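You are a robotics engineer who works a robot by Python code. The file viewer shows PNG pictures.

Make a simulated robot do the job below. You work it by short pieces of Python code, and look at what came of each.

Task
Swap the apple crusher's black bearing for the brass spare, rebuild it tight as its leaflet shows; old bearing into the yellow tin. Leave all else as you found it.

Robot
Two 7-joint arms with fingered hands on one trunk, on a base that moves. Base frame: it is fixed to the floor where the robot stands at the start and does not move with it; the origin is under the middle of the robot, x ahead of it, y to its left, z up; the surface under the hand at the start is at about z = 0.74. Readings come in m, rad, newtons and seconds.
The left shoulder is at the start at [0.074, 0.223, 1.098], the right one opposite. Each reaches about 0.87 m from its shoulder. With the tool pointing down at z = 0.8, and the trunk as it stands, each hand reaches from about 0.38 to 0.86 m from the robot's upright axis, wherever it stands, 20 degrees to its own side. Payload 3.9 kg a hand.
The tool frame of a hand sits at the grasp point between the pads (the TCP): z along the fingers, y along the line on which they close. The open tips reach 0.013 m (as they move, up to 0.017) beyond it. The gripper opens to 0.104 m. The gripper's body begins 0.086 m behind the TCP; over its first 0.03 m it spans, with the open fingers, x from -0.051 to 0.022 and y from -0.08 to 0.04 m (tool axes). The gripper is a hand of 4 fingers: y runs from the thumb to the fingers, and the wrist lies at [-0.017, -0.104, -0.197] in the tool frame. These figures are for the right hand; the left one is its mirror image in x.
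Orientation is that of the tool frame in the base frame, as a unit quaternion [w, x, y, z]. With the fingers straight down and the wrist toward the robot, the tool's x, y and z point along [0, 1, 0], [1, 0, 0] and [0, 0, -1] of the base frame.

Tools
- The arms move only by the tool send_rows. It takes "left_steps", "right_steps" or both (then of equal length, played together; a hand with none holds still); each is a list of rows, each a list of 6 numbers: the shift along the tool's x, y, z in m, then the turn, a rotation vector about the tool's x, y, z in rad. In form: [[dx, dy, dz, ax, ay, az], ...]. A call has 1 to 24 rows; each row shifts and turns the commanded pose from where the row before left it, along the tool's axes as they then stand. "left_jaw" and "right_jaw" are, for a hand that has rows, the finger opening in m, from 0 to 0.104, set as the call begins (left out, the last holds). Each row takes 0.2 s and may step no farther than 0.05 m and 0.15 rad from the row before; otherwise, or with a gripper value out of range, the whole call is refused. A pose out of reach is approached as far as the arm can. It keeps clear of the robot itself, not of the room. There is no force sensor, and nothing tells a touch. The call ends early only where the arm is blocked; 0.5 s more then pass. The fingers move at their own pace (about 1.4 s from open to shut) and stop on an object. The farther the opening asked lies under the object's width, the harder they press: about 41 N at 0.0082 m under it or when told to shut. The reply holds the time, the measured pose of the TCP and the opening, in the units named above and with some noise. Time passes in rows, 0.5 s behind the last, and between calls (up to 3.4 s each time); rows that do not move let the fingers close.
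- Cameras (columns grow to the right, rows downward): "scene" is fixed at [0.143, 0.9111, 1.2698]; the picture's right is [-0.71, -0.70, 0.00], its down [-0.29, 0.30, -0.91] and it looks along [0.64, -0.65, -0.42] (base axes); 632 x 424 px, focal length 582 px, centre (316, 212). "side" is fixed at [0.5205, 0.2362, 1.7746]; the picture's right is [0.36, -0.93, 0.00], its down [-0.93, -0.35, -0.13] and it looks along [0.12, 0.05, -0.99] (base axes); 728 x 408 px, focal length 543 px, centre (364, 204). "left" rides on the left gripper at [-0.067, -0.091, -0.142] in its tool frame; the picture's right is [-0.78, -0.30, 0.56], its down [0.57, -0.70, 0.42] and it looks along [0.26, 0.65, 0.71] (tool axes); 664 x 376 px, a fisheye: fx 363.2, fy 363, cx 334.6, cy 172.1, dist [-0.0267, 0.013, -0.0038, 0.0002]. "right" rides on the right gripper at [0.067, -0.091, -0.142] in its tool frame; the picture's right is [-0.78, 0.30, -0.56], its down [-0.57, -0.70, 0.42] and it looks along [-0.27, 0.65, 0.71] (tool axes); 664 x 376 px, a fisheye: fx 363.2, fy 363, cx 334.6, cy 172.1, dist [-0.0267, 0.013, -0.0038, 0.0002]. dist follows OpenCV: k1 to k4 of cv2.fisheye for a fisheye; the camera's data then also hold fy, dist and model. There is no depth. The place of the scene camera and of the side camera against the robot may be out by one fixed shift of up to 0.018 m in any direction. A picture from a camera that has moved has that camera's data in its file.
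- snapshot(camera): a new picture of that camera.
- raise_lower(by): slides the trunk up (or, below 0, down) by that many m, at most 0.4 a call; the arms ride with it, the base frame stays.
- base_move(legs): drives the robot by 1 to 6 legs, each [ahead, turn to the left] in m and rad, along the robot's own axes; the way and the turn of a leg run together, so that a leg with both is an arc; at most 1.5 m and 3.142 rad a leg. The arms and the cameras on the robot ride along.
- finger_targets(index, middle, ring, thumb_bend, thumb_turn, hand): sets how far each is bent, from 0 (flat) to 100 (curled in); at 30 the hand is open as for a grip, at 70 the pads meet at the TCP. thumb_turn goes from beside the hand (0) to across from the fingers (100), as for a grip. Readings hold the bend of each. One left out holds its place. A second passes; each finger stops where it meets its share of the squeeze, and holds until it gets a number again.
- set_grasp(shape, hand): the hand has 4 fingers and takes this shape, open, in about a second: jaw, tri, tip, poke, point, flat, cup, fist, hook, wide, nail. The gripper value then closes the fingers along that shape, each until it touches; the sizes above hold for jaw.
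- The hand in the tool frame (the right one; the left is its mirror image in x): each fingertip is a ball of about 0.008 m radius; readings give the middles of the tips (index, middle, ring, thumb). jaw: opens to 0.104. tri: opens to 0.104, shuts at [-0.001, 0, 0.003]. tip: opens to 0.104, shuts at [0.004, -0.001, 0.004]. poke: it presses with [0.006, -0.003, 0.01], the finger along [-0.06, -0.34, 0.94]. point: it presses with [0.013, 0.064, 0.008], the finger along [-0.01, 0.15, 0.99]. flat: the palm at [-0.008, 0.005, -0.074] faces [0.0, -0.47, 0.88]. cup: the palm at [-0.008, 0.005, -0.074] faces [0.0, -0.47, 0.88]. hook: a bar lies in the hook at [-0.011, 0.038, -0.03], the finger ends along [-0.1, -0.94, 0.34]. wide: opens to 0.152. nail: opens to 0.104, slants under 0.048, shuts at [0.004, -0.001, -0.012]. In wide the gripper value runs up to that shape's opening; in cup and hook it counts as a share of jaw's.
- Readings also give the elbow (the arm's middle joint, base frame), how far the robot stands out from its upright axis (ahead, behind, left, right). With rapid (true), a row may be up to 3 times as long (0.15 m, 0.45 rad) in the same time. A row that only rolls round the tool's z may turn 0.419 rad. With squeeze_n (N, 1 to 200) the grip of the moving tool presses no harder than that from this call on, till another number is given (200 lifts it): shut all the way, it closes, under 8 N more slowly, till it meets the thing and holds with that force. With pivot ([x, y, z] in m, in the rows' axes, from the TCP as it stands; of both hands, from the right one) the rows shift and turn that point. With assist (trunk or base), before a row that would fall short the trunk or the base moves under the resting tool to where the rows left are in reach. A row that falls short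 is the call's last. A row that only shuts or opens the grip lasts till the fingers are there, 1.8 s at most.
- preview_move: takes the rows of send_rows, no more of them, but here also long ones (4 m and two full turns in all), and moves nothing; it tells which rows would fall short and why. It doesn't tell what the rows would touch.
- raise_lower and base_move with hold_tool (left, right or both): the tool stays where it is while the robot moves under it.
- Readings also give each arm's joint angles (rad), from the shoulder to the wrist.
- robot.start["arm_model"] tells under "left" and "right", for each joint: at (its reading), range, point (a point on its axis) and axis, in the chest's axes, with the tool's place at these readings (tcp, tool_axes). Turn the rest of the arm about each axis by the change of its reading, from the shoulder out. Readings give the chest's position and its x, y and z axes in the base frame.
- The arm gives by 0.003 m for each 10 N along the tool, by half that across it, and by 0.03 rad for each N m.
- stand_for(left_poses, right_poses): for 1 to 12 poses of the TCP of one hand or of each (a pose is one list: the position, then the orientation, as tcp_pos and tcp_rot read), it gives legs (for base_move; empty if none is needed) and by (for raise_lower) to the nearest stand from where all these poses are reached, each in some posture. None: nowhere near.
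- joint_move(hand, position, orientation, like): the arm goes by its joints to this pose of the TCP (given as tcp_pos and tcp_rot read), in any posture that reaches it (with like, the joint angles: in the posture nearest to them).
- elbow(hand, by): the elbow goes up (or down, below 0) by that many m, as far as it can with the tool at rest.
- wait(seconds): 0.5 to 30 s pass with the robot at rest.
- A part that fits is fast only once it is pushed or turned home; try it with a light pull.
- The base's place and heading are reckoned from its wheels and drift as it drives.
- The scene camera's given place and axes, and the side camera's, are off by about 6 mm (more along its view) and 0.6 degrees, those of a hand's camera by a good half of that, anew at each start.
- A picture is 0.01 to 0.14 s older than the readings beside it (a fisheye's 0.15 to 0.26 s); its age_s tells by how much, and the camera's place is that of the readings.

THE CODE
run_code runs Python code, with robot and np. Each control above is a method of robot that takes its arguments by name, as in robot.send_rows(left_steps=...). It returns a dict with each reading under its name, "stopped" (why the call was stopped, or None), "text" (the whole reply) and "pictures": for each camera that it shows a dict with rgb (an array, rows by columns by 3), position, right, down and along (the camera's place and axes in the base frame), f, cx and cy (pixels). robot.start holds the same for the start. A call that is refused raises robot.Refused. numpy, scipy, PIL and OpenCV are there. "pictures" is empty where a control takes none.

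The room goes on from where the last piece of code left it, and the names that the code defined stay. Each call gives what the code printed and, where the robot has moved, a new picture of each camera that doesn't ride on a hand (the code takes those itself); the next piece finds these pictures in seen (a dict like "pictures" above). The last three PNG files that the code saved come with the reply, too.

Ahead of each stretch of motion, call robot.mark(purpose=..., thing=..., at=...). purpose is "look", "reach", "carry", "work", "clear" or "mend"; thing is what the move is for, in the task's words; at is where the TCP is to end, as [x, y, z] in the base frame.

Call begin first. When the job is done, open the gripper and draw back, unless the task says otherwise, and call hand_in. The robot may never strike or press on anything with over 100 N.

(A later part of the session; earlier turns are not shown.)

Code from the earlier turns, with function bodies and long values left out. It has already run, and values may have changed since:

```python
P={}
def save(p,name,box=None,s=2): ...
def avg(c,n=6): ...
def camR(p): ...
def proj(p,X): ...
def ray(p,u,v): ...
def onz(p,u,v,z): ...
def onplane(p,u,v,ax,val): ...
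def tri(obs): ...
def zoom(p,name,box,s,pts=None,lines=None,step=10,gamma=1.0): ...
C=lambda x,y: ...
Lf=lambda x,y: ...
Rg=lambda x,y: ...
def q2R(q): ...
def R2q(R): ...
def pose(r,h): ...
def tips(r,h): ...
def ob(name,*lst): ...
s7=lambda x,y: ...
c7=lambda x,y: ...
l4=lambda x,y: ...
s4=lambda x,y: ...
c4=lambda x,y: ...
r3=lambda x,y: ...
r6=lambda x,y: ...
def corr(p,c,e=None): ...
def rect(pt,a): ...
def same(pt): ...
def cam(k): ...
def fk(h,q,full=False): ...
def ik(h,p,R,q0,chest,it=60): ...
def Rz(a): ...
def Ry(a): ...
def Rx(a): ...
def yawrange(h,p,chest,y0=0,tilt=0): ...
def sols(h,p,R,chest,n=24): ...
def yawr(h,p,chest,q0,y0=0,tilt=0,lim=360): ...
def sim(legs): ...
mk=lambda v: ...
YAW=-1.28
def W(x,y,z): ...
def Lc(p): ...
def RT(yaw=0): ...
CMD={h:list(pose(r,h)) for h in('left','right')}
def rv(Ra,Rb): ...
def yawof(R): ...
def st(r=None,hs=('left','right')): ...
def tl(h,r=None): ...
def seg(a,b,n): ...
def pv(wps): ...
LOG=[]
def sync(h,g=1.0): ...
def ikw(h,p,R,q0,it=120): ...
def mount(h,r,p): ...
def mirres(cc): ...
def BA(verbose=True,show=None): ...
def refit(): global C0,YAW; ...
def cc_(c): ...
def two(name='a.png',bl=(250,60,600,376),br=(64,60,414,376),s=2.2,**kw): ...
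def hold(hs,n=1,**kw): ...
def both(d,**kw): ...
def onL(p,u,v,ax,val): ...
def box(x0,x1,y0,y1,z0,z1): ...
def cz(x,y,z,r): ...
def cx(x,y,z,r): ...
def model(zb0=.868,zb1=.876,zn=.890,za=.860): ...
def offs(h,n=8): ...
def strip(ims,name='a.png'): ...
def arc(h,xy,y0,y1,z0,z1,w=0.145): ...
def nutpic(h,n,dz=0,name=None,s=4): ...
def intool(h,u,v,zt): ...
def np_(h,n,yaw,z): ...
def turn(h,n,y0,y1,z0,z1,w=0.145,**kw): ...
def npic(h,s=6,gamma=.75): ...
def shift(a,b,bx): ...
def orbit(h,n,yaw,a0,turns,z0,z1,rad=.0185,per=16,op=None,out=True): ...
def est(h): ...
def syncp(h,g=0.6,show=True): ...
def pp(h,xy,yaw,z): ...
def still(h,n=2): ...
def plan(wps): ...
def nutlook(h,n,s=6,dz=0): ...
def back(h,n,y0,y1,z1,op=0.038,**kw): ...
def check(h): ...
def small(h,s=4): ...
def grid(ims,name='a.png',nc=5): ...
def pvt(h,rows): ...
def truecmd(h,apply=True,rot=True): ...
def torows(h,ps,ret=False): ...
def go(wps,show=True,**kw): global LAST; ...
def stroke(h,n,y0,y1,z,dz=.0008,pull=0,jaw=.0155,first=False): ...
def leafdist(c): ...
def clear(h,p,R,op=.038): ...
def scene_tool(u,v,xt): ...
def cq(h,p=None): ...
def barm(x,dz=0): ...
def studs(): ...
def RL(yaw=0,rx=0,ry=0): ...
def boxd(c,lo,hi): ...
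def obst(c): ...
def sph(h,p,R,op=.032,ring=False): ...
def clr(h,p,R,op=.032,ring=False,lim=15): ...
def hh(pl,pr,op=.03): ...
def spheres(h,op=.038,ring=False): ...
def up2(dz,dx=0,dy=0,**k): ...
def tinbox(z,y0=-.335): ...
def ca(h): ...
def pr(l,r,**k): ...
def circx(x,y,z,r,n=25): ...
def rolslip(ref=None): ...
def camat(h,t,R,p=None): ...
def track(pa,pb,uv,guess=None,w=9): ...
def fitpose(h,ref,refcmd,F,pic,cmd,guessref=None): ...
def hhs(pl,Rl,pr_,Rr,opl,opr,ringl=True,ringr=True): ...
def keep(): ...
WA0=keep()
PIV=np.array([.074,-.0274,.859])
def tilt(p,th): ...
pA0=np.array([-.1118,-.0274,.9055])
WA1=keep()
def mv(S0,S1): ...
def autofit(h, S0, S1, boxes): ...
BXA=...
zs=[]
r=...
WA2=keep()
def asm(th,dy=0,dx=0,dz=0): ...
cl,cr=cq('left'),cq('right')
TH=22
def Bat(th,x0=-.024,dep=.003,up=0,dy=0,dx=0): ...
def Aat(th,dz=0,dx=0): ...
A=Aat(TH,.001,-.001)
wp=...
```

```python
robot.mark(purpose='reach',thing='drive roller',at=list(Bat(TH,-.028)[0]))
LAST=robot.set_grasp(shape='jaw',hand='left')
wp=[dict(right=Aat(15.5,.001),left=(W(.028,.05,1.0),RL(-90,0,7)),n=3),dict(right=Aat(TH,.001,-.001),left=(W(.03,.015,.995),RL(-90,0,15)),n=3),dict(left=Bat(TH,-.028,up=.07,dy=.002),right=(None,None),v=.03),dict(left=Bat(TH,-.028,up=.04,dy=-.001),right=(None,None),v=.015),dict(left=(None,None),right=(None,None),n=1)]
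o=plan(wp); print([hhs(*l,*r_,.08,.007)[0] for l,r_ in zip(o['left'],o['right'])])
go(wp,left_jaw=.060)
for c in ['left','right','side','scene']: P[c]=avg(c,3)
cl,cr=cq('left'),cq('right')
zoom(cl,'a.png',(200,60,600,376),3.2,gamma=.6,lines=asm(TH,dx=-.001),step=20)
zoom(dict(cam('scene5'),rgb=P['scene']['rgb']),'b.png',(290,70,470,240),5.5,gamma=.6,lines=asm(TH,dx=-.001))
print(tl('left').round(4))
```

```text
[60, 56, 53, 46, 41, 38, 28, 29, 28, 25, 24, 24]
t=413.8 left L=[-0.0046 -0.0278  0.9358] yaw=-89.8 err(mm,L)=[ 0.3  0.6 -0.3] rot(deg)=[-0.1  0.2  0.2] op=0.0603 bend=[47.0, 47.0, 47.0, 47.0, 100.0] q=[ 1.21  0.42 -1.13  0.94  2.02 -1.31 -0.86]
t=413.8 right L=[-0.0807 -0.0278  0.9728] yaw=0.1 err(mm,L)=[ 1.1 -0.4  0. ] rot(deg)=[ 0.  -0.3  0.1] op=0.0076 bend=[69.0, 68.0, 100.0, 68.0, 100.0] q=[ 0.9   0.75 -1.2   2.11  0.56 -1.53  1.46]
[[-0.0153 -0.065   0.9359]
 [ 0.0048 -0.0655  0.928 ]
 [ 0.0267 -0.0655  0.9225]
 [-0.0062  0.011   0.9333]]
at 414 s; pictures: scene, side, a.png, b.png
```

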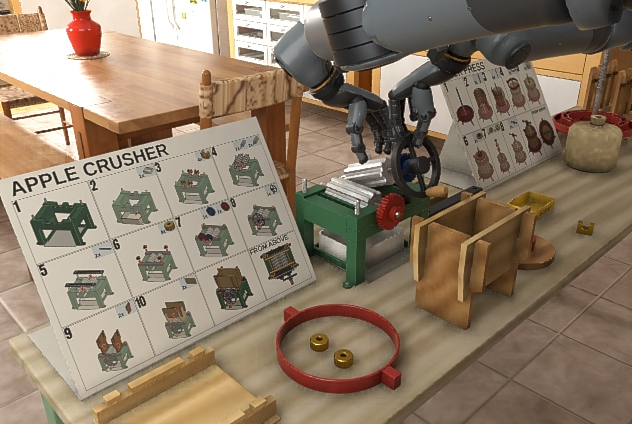

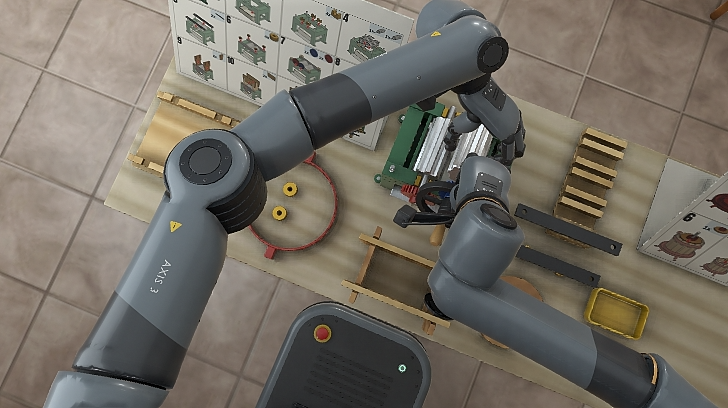

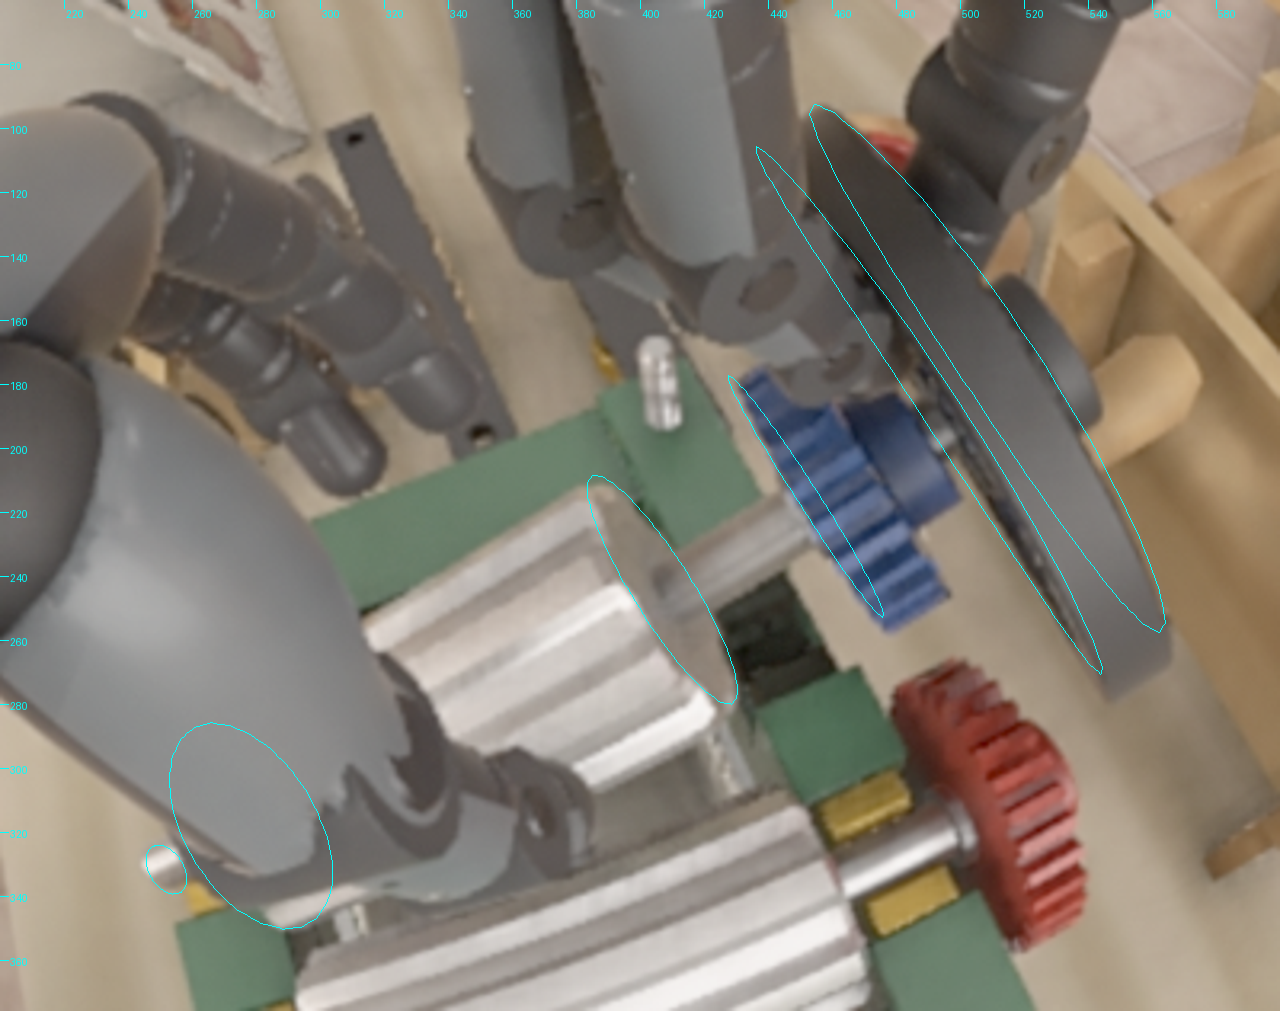

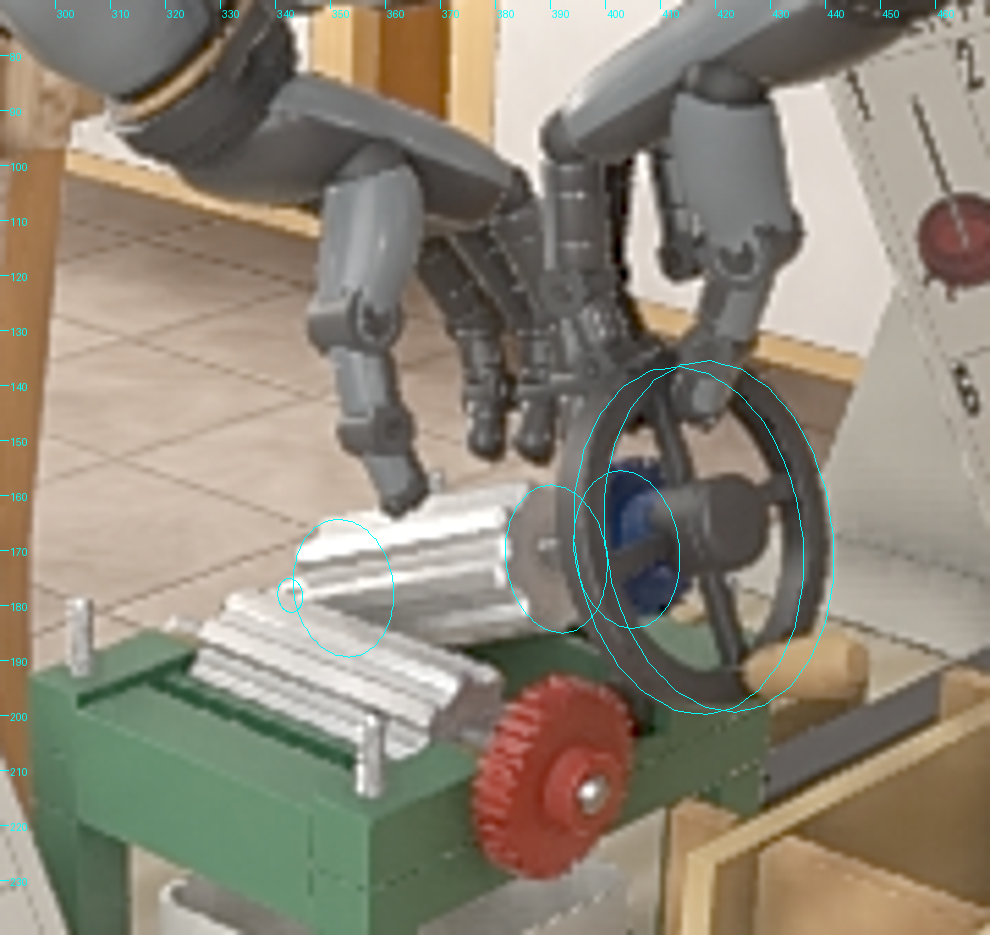

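```python
def asm2(th,yw,dx=0,dz=0,dy=0):
    out=[]
    for x,r in [(-.049,.024),(.0505,.024),(-.1175,.054),(-.1055,.054),(-.079,.025),(-.091,.025),(.078,.006)]:
        a=np.linspace(0,2*np.pi,37); zc=.865+(x-.065)*.01
        out.append(np.array([W(*(PIV+Ry(th)@Rz(yw)@(np.array([x,-.0274+r*np.cos(t),zc+r*np.sin(t)])-PIV)+[dx,dy,dz])) for t in a]))
    return out
L=asm2(22.2,-1.6,dx=-.0005)
zoom(cl,'a.png',(340,70,600,310),4,gamma=.6,lines=L,step=20)
zoom(dict(cam('scene5'),rgb=P['scene']['rgb']),'b.png',(335,120,455,215),8,gamma=.6,lines=L)
zoom(cr,'c.png',(140,120,440,376),3.5,gamma=.6,lines=L,step=20)
```

```text
at 414 s; pictures: a.png, b.png, c.png
```

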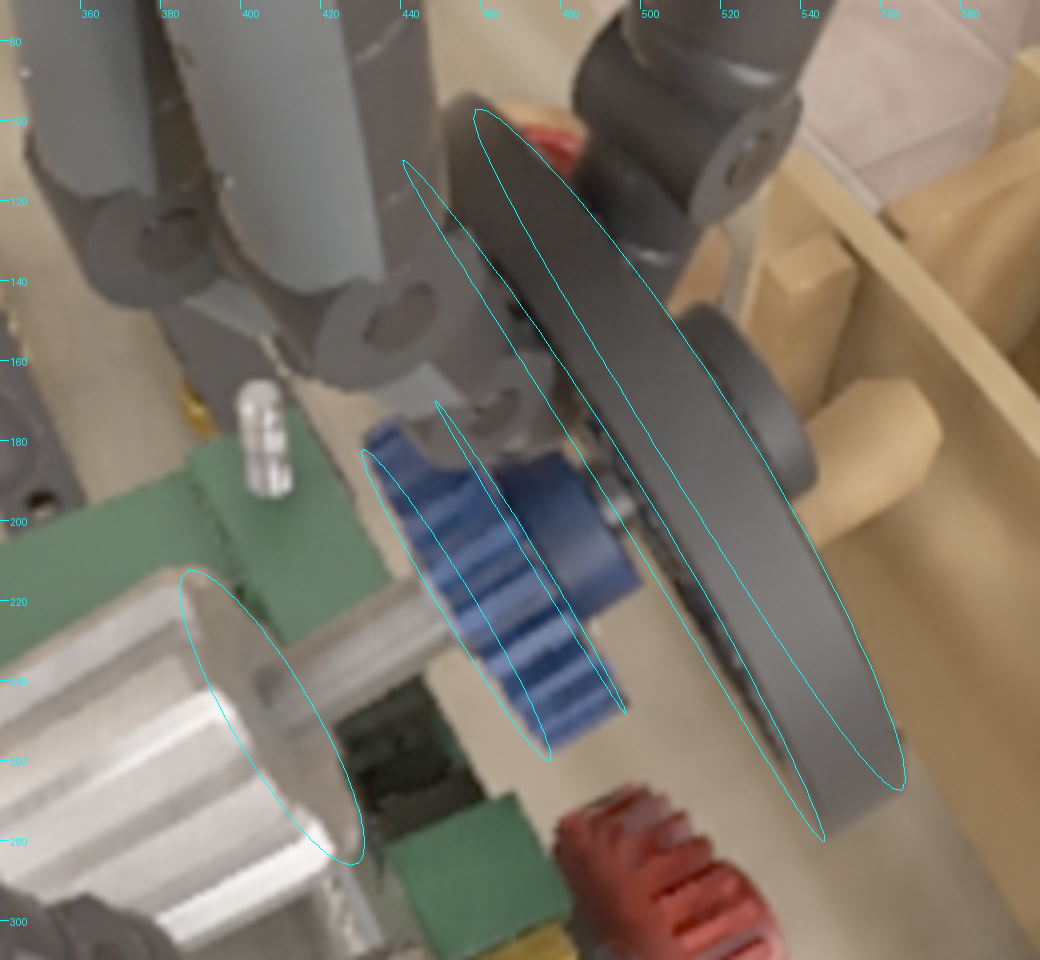

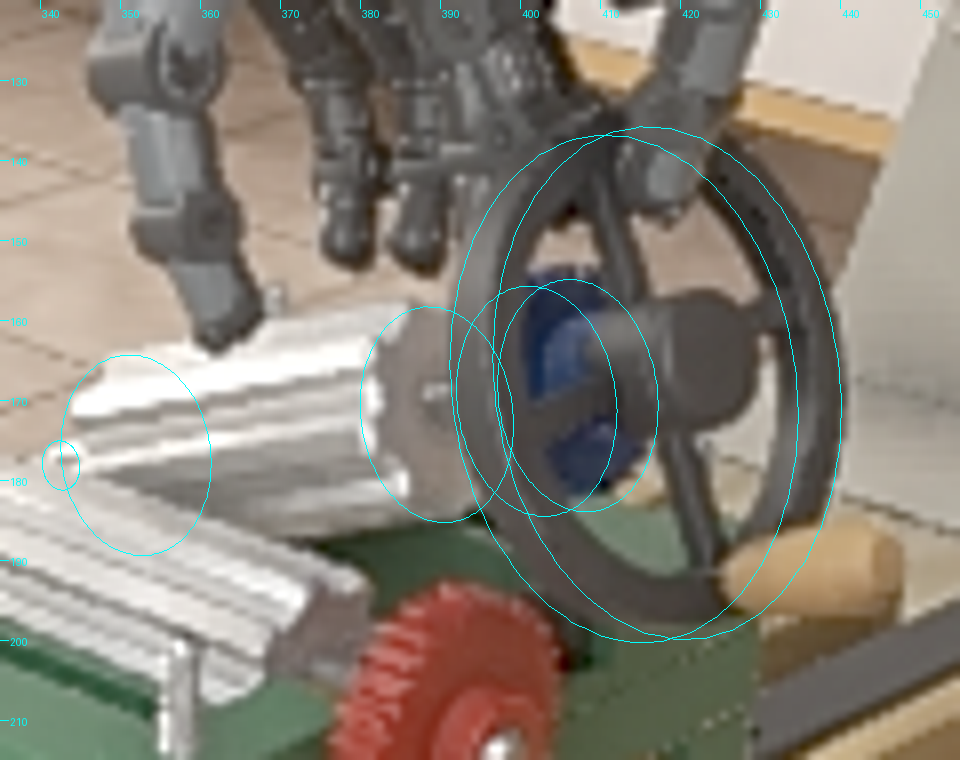

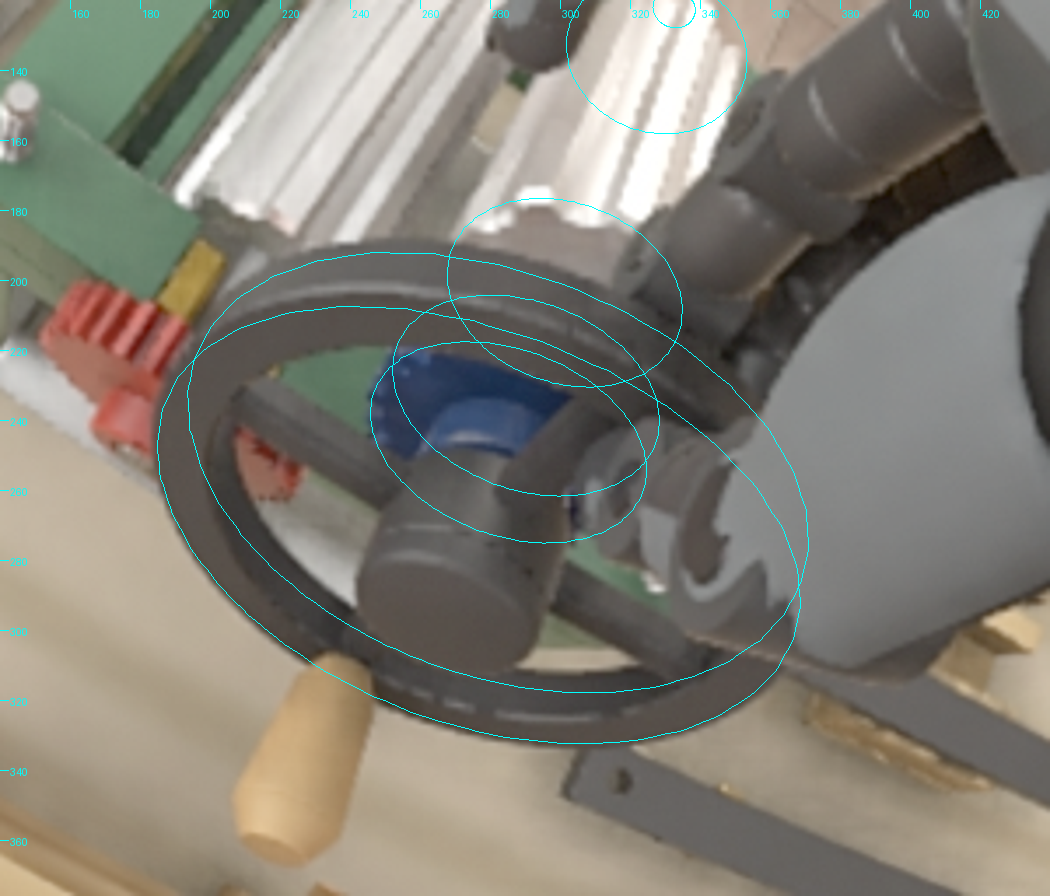

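```python
Ashift=(CMD['right'][0]+Rz(YAW)@np.array([0,-.0045,0]),None)
go([dict(left=Bat(TH,-.028,up=.022,dy=-.0005),right=Ashift,n=2),dict(left=Bat(TH,-.028,dep=.002,dy=-.0005),right=Ashift,n=3)])
hold(['left'],1,left_jaw=.034)
print(tl('left').round(4),LAST['left_fingertips'])
for c in ['left','right','side','scene']: P[c]=avg(c,3)
RB0=keep()
cl,cr=cq('left'),cq('right'); L=asm2(22.4,-.15,dx=-.0005)
zoom(cl,'a.png',(200,40,620,376),3,gamma=.6,lines=L,step=20)
zoom(dict(cam('scene5'),rgb=P['scene']['rgb']),'b.png',(320,110,455,225),7,gamma=.6)
```

```text
t=415.8 left L=[-0.0196 -0.0289  0.9005] yaw=-89.8 err(mm,L)=[-0.1 -1.   0.5] rot(deg)=[-0.1  0.2  0.2] op=0.0603 bend=[47.0, 47.0, 47.0, 47.0, 100.0] q=[ 1.14  0.42 -1.15  0.98  1.98 -1.25 -0.87]
t=415.8 right L=[-0.0815 -0.0325  0.9726] yaw=0.1 err(mm,L)=[ 0.3 -0.6 -0.2] rot(deg)=[ 0.  -0.3  0.1] op=0.0073 bend=[69.0, 68.0, 100.0, 69.0, 100.0] q=[ 0.9   0.76 -1.2   2.12  0.56 -1.53  1.46]
t=417.2 left L=[-0.0199 -0.0287  0.9002] yaw=-90.1 err(mm,L)=[-0.4 -0.8  0.2] rot(deg)=[-0.2  0.2 -0.1] op=0.0387 bend=[55.0, 54.0, 53.0, 60.0, 100.0] q=[ 1.14  0.42 -1.15  0.98  1.98 -1.25 -0.87]
[[-0.0299 -0.0571  0.8993]
 [-0.0111 -0.0577  0.8922]
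 [ 0.0092 -0.059   0.8873]
 [-0.0215  0.002   0.8973]] [[-0.0088, 0.0284, 0.0047], [0.0113, 0.029, 0.0042], [0.0319, 0.0302, 0.0011], [-0.0005, -0.0307, 0.0032]]
at 417 s; pictures: scene, side, a.png, b.png
```

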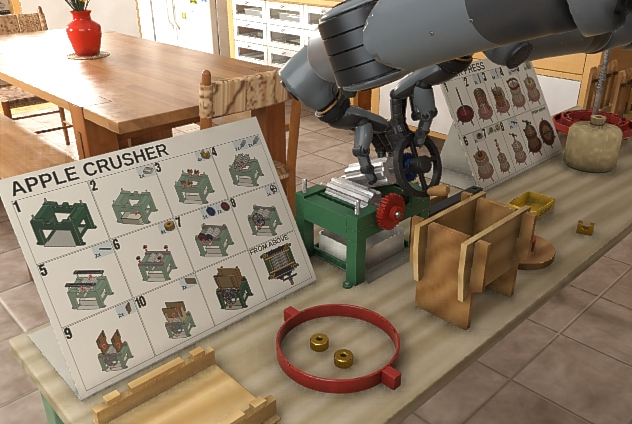

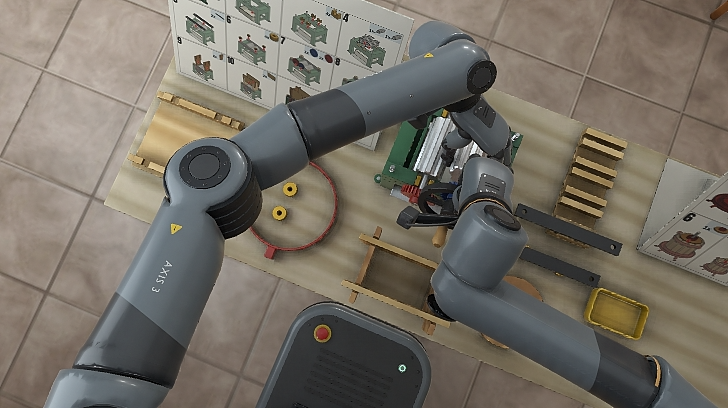

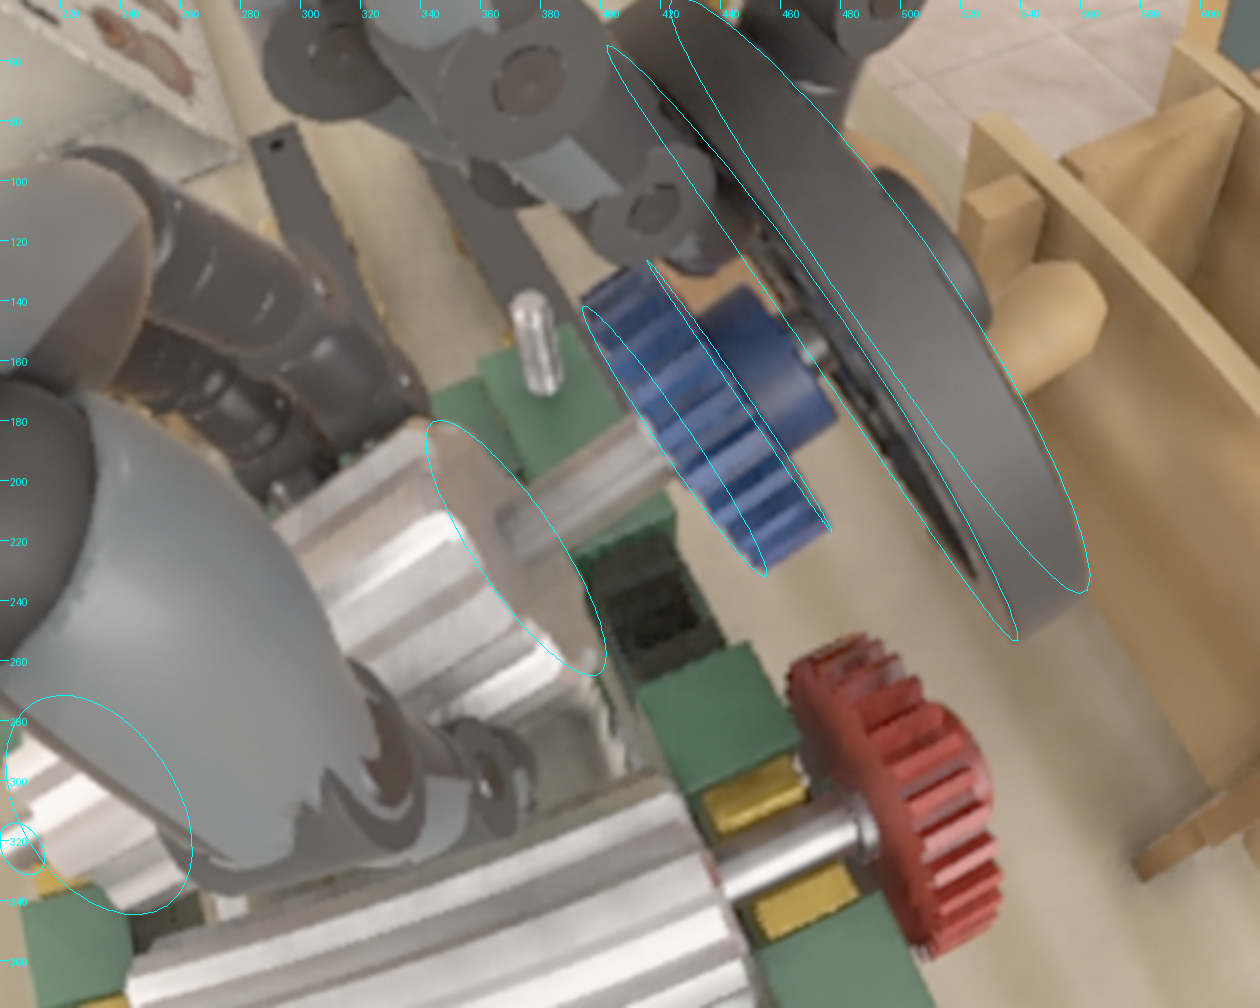

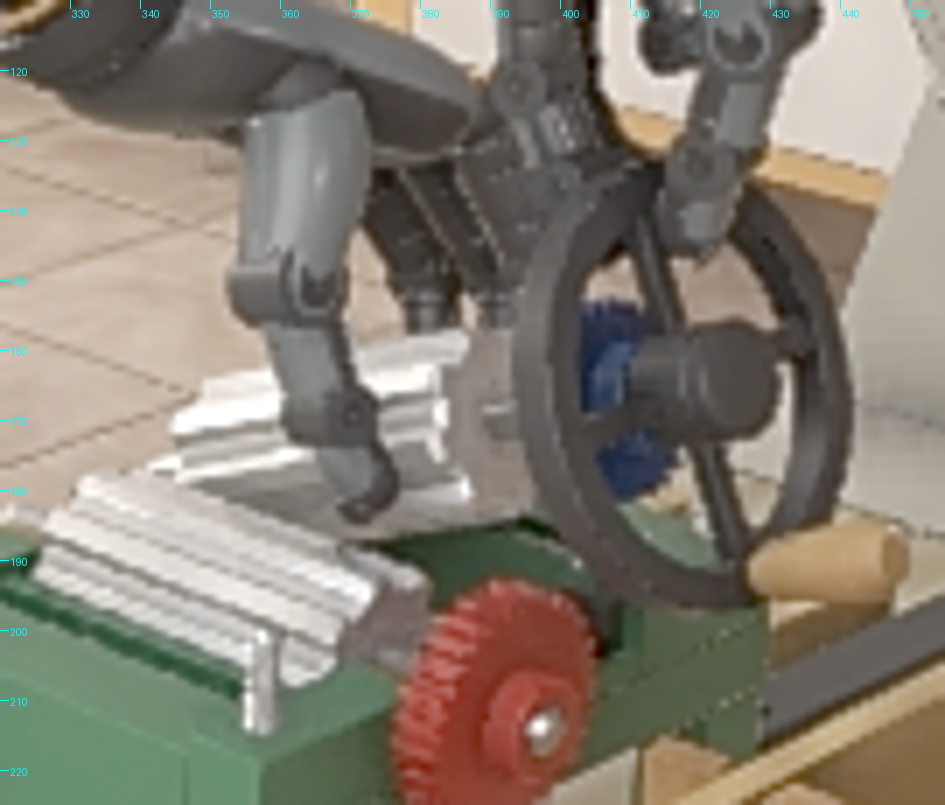

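```python
hold(['left'],1,left_jaw=.029,show=False)
P['left']=avg('left',3); RB1=keep()
robot.mark(purpose='clear',thing='handwheel',at=list(CMD['right'][0]+[0,0,.045]))
hold(['right'],1,right_jaw=.034,squeeze_n=200); st(hs=['left'])
for c in ['left','right','side','scene']: P[c]=avg(c,3)
RB2=keep()
def slipB(S0,pic=None):
    pic=pic or P['left']
    return [tuple(shift(S0['P']['left'],pic,b)[0]) for b in [(310,205,350,250),(425,175,462,212),(505,175,545,225)]]
print(slipB(RB0,RB1['P']['left']),slipB(RB1))
cl,cr=cq('left'),cq('right')
zoom(cl,'a.png',(200,0,620,376),2.7,gamma=.6,step=20)
zoom(P['scene'],'b.png',(320,110,455,225),7,gamma=.6)
```

```text
t=419.1 right L=[-0.0808 -0.0324  0.9733] yaw=-0.0 err(mm,L)=[ 1.  -0.5  0.5] rot(deg)=[-0.1 -0.  -0. ] op=0.0324 bend=[57.0, 57.0, 96.0, 57.0, 100.0] q=[ 0.9   0.76 -1.2   2.12  0.57 -1.53  1.46]
t=419.1 left L=[-0.0184 -0.0278  0.8972] yaw=-89.9 err(mm,L)=[ 1.1  0.1 -2.8] rot(deg)=[-0.1  0.   0.1] op=0.0377 bend=[54.0, 54.0, 53.0, 60.0, 100.0] q=[ 1.14  0.42 -1.15  0.98  1.98 -1.25 -0.87]
[(np.float64(0.41), np.float64(0.6)), (np.float64(0.41), np.float64(0.76)), (np.float64(0.09), np.float64(0.3))] [(np.float64(0.76), np.float64(-0.87)), (np.float64(1.12), np.float64(-0.09)), (np.float64(2.86), np.float64(4.19))]
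at 419 s; pictures: scene, side, a.png, b.png
```

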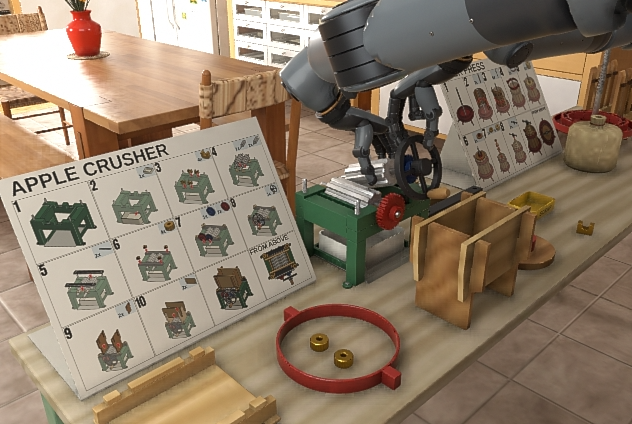

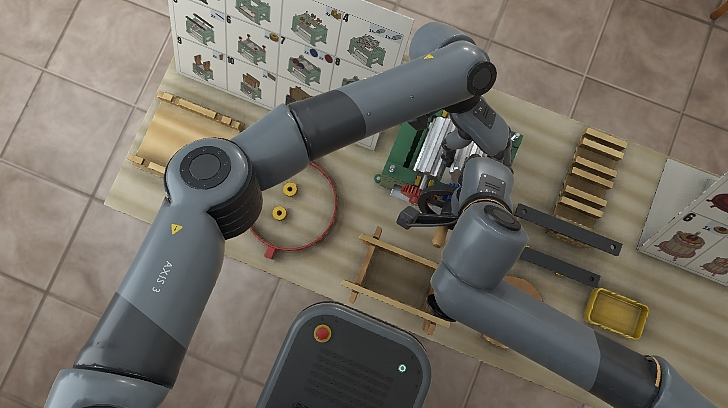

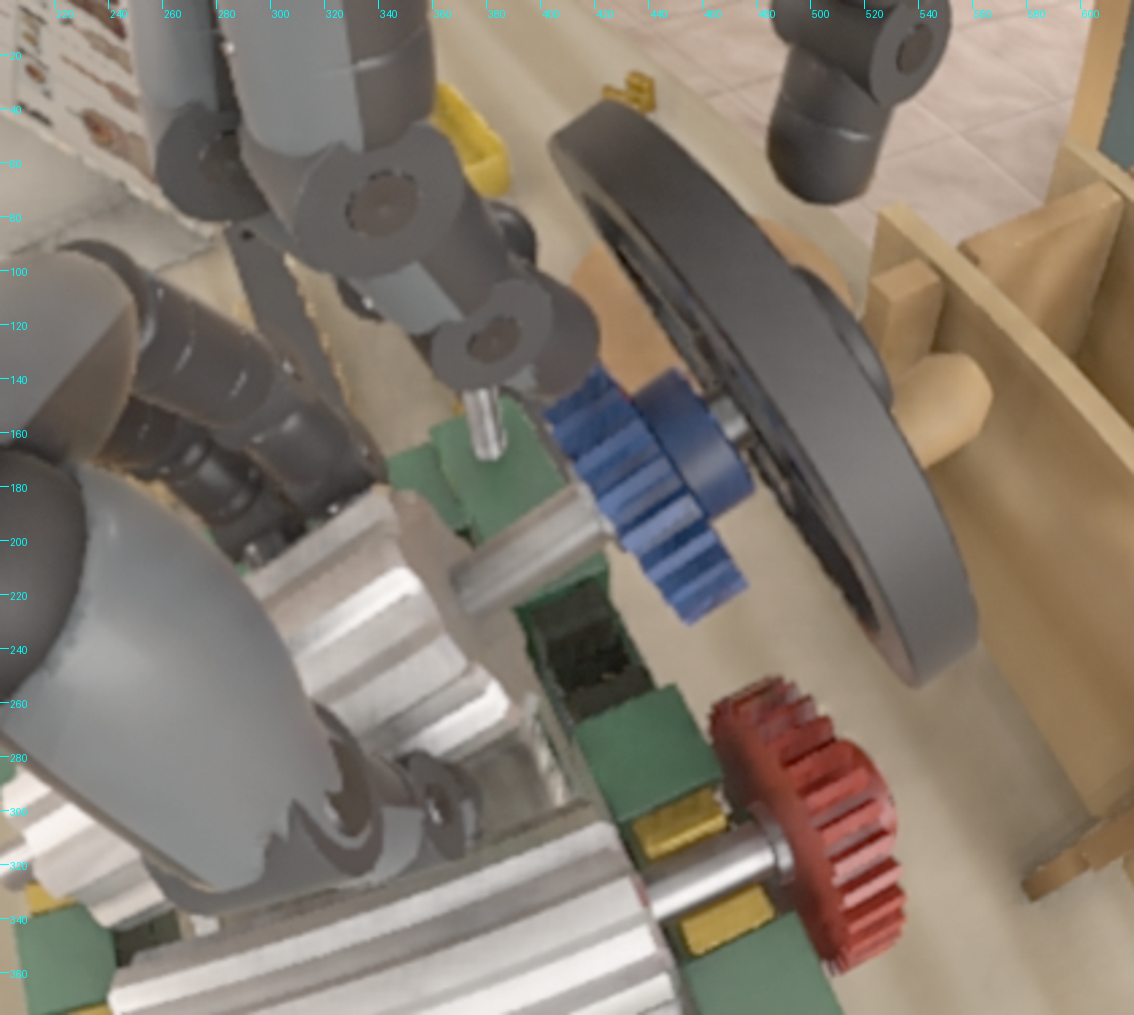

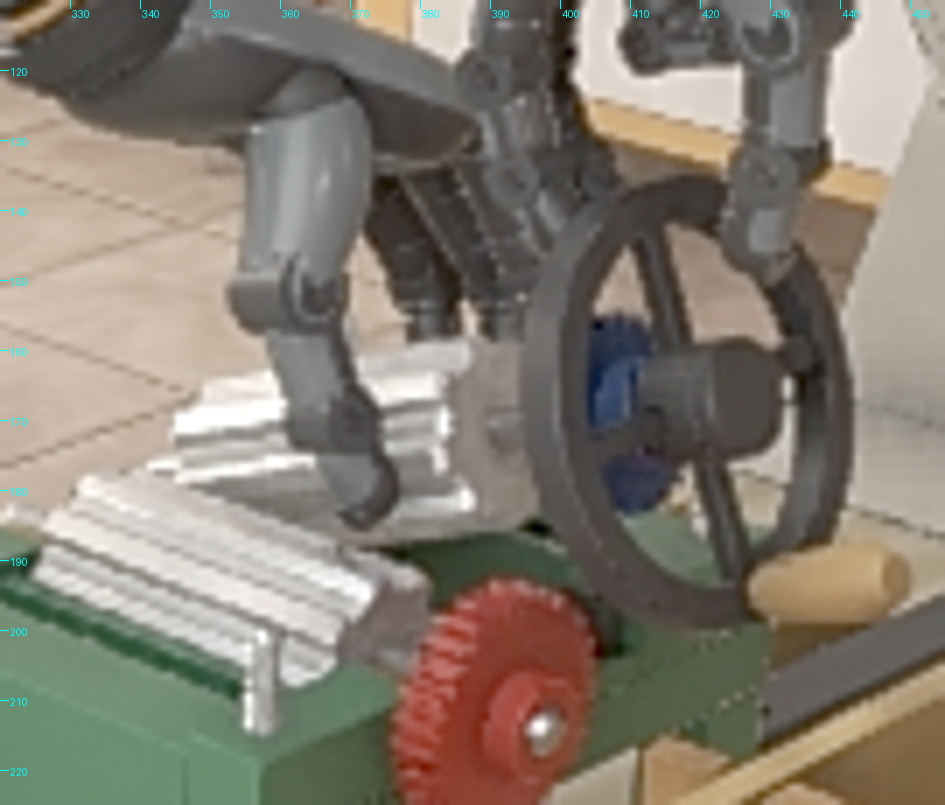

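```python
pa=Lc(CMD['right'][0]); pb=Lc(CMD['left'][0]); RBh=CMD['left'][1].copy(); print(pa,pb)
wp=[dict(right=(W(*(pa+[.001,0,.032])),RL(0,0,5)),v=.016),dict(right=(W(-.115,-.09,1.02),RL(0,0,0)),v=.035),dict(right=(W(-.125,-.16,1.0),RL(0,0,-3)),v=.035)]
o=plan(wp); print([hhs(*CMD['left'],*r_,.04,.034)[0] for r_ in o['right']])
go(wp,show=False)
robot.mark(purpose='carry',thing='drive roller',at=list(W(-.07,.22,.95)))
go([dict(left=(W(*(pb+[0,0,.012])),None),n=5),still('left',1)])
for c in ['left','right','side','scene']: P[c]=avg(c,3)
RB3=keep(); print(slipB(RB2))
zoom(cc_('left'),'a.png',(180,0,620,376),2.7,gamma=.6,step=20)
zoom(P['scene'],'b.png',(320,100,455,225),7,gamma=.6)
zoom(P['right'],'c.png',(0,0,400,376),2.5,gamma=.6,step=20)
```

```text
[-0.0818 -0.0319  0.9728] [-0.0195 -0.0279  0.9   ]
[15, 19, 22, 46, 71, 80, 91, 104]
t=422.5 left L=[-0.0177 -0.0272  0.9122] yaw=-90.1 err(mm,L)=[1.8 0.7 0.2] rot(deg)=[ 0.1  0.  -0.1] op=0.0376 bend=[54.0, 54.0, 53.0, 60.0, 100.0] q=[ 1.16  0.45 -1.16  1.02  2.   -1.25 -0.85]
[(np.float64(-0.1), np.float64(0.02)), (np.float64(0.05), np.float64(0.18)), (np.float64(-0.56), np.float64(-0.69))]
at 423 s; pictures: scene, side, a.png, b.png, c.png
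```

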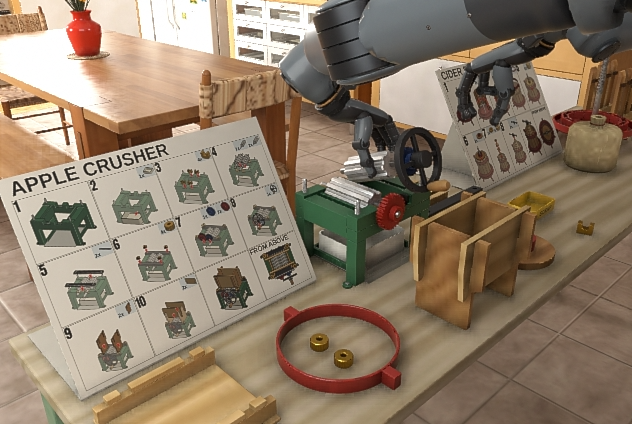

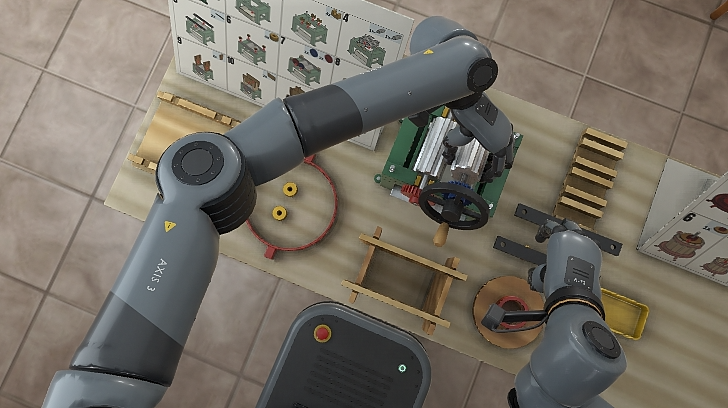

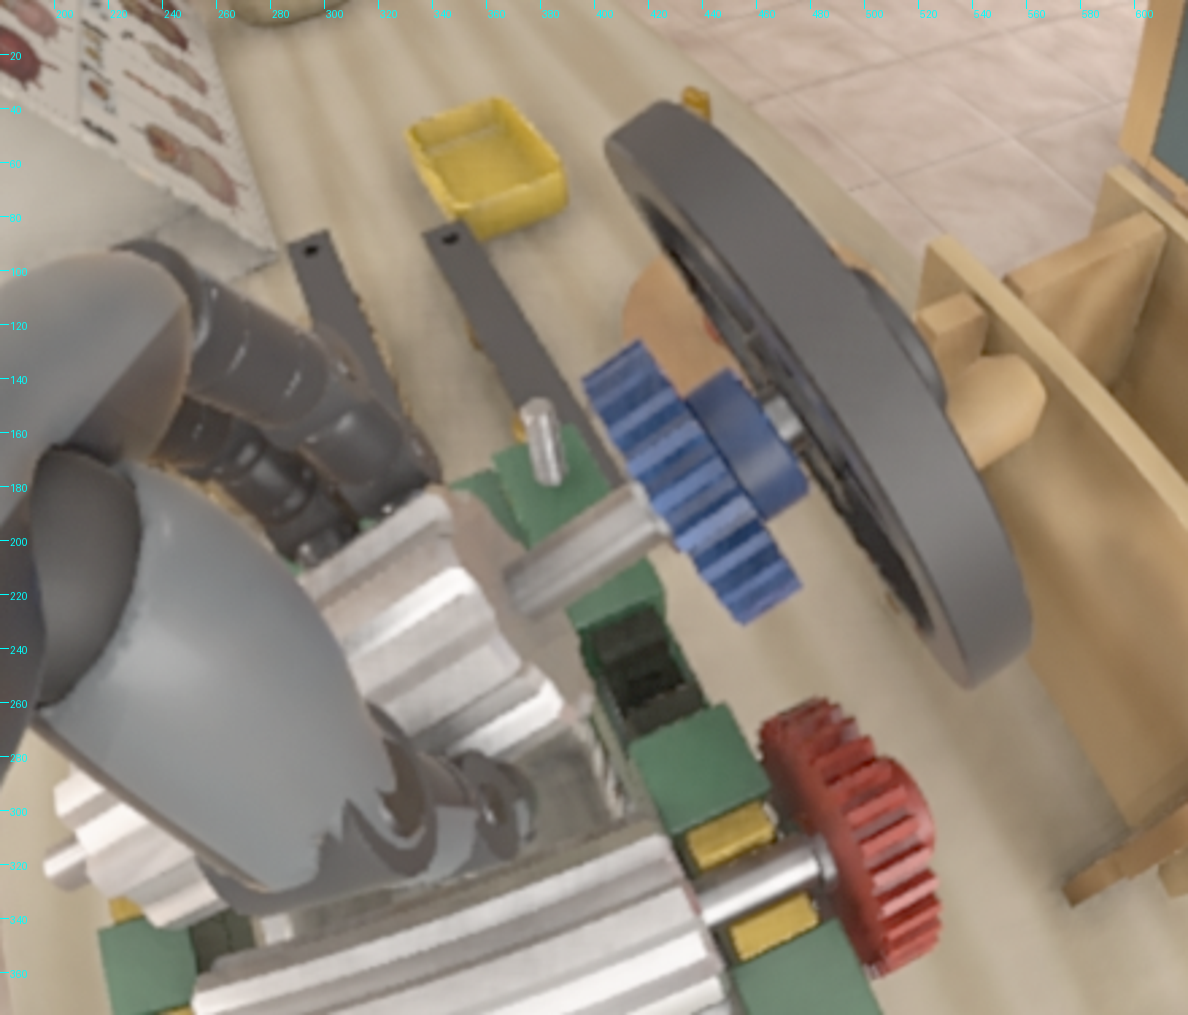

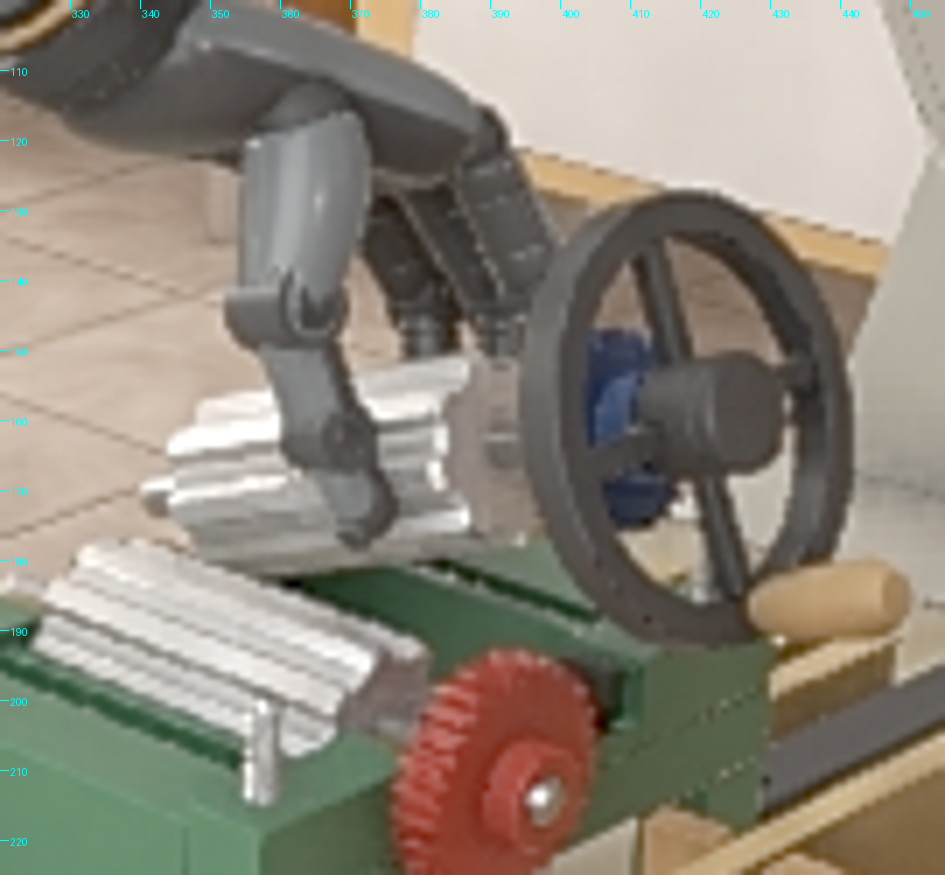

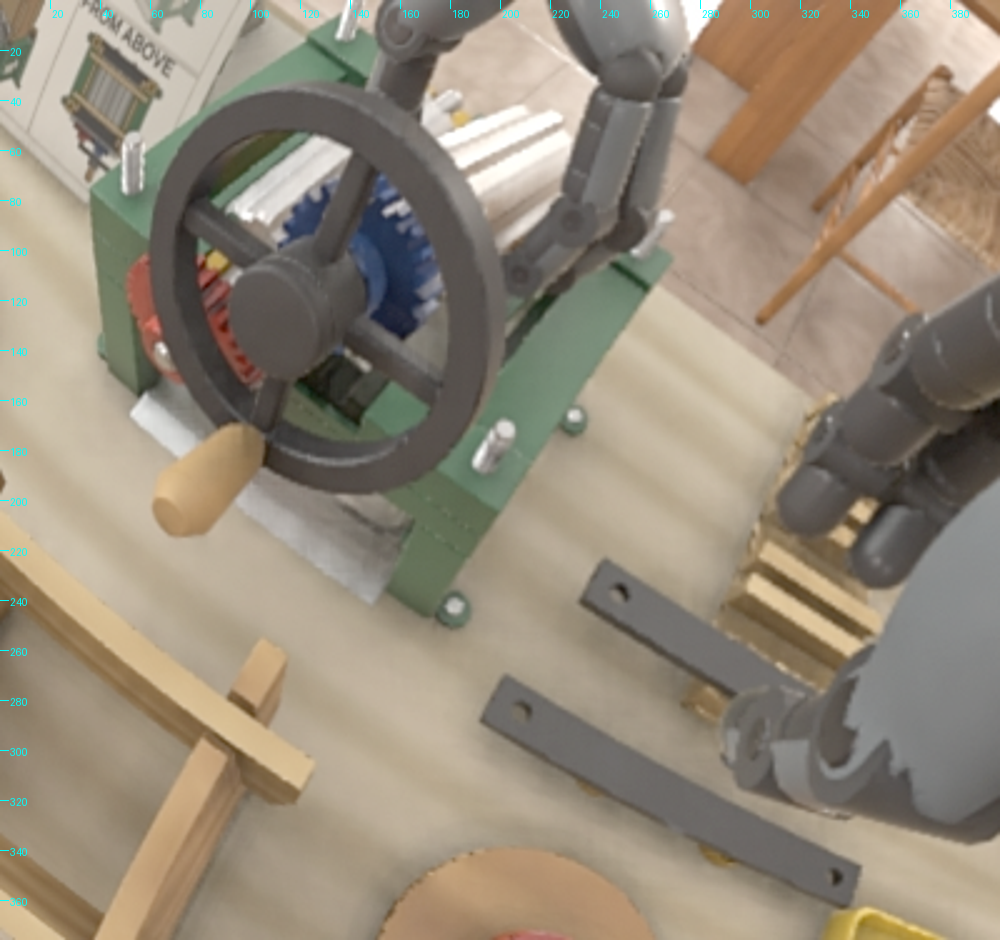

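```python
LAST=robot.set_grasp(shape='tip',hand='right')
robot.mark(purpose='reach',thing='black bearing',at=list(W(-.063,-.0274,.868)))
HOLD=np.array([-.075,.195,.972])
wp=[dict(left=(W(*(pb+[-.002,0,.04])),None),right=(W(-.125,-.16,1.0),None),v=.014),
    dict(left=(W(*(pb+[-.008,.015,.068])),None),right=(W(-.125,-.16,1.0),None),v=.02),
    dict(left=(W(-.05,.08,.974),None),right=(W(-.115,-.15,.985),RL(0)),v=.028),
    dict(left=(W(-.072,.18,.973),None),right=(W(-.08,-.075,.95),RL(0)),v=.028),
    dict(left=(W(*HOLD),None),right=(W(-.068,-.04,.93),RL(0)),n=2),
    dict(left=(W(*HOLD),None),right=(W(-.063,-.031,.915),RL(0)),n=2),dict(left=(None,None),right=(None,None),n=1)]
pv(wp); o=plan(wp); print([hhs(*l,*r_,.04,.08)[0] for l,r_ in zip(o['left'],o['right'])])
go(wp,right_jaw=.036)
for c in ['left','right','side','scene']: P[c]=avg(c,4)
print(slipB(RB3),LAST['right_fingertips'])
cr=cq('right')
zoom(cr,'a.png',(160,100,460,376),3.8,gamma=.5,step=20)
zoom(cc_('left'),'b.png',(180,0,620,376),2.5,gamma=.6,step=20)
zoom(P['scene'],'c.png',(280,80,480,250),5,gamma=.6)
```

```text
18 every row is in reach
left fingertips at the last pose, as now bent (base frame): [[0.679, 0.358, 0.972], [0.698, 0.357, 0.964], [0.718, 0.355, 0.959], [0.689, 0.416, 0.969]]
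right fingertips at the last pose, as now bent (base frame): [[0.756, 0.17, 0.913], [0.694, 0.149, 0.961], [0.69, 0.13, 0.97], [0.637, 0.161, 0.915]]
[82, 77, 72, 72, 75, 91, 109, 127, 147, 153, 159, 165, 161, 146, 130, 122, 115, 115]
t=428.2 left L=[-0.0749  0.1962  0.9722] yaw=-90.0 err(mm,L)=[0.1 1.1 0.2] rot(deg)=[ 0.  0. -0.] op=0.0367 bend=[54.0, 54.0, 53.0, 60.0, 100.0] q=[ 0.97  1.13 -1.04  1.55  2.17 -1.38 -0.95]
t=428.2 right L=[-0.063  -0.0309  0.916 ] yaw=-0.0 err(mm,L)=[-0.   0.1  1. ] rot(deg)=[-0.  0. -0.] op=0.0344 bend=[57.0, 93.0, 95.0, 57.0, 100.0] q=[ 0.72  0.68 -1.22  1.99  0.25 -1.41  1.43]
[(np.float64(-0.5), np.float64(0.06)), (np.float64(2.0), np.float64(-1.02)), (np.float64(3.7), np.float64(2.99))] [[0.0078, 0.0246, 0.0042], [-0.0105, -0.0028, -0.0457], [-0.0298, -0.0066, -0.0542], [0.0005, -0.0266, 0.0031]]
at 428 s; pictures: scene, side, a.png, b.png, c.png
```

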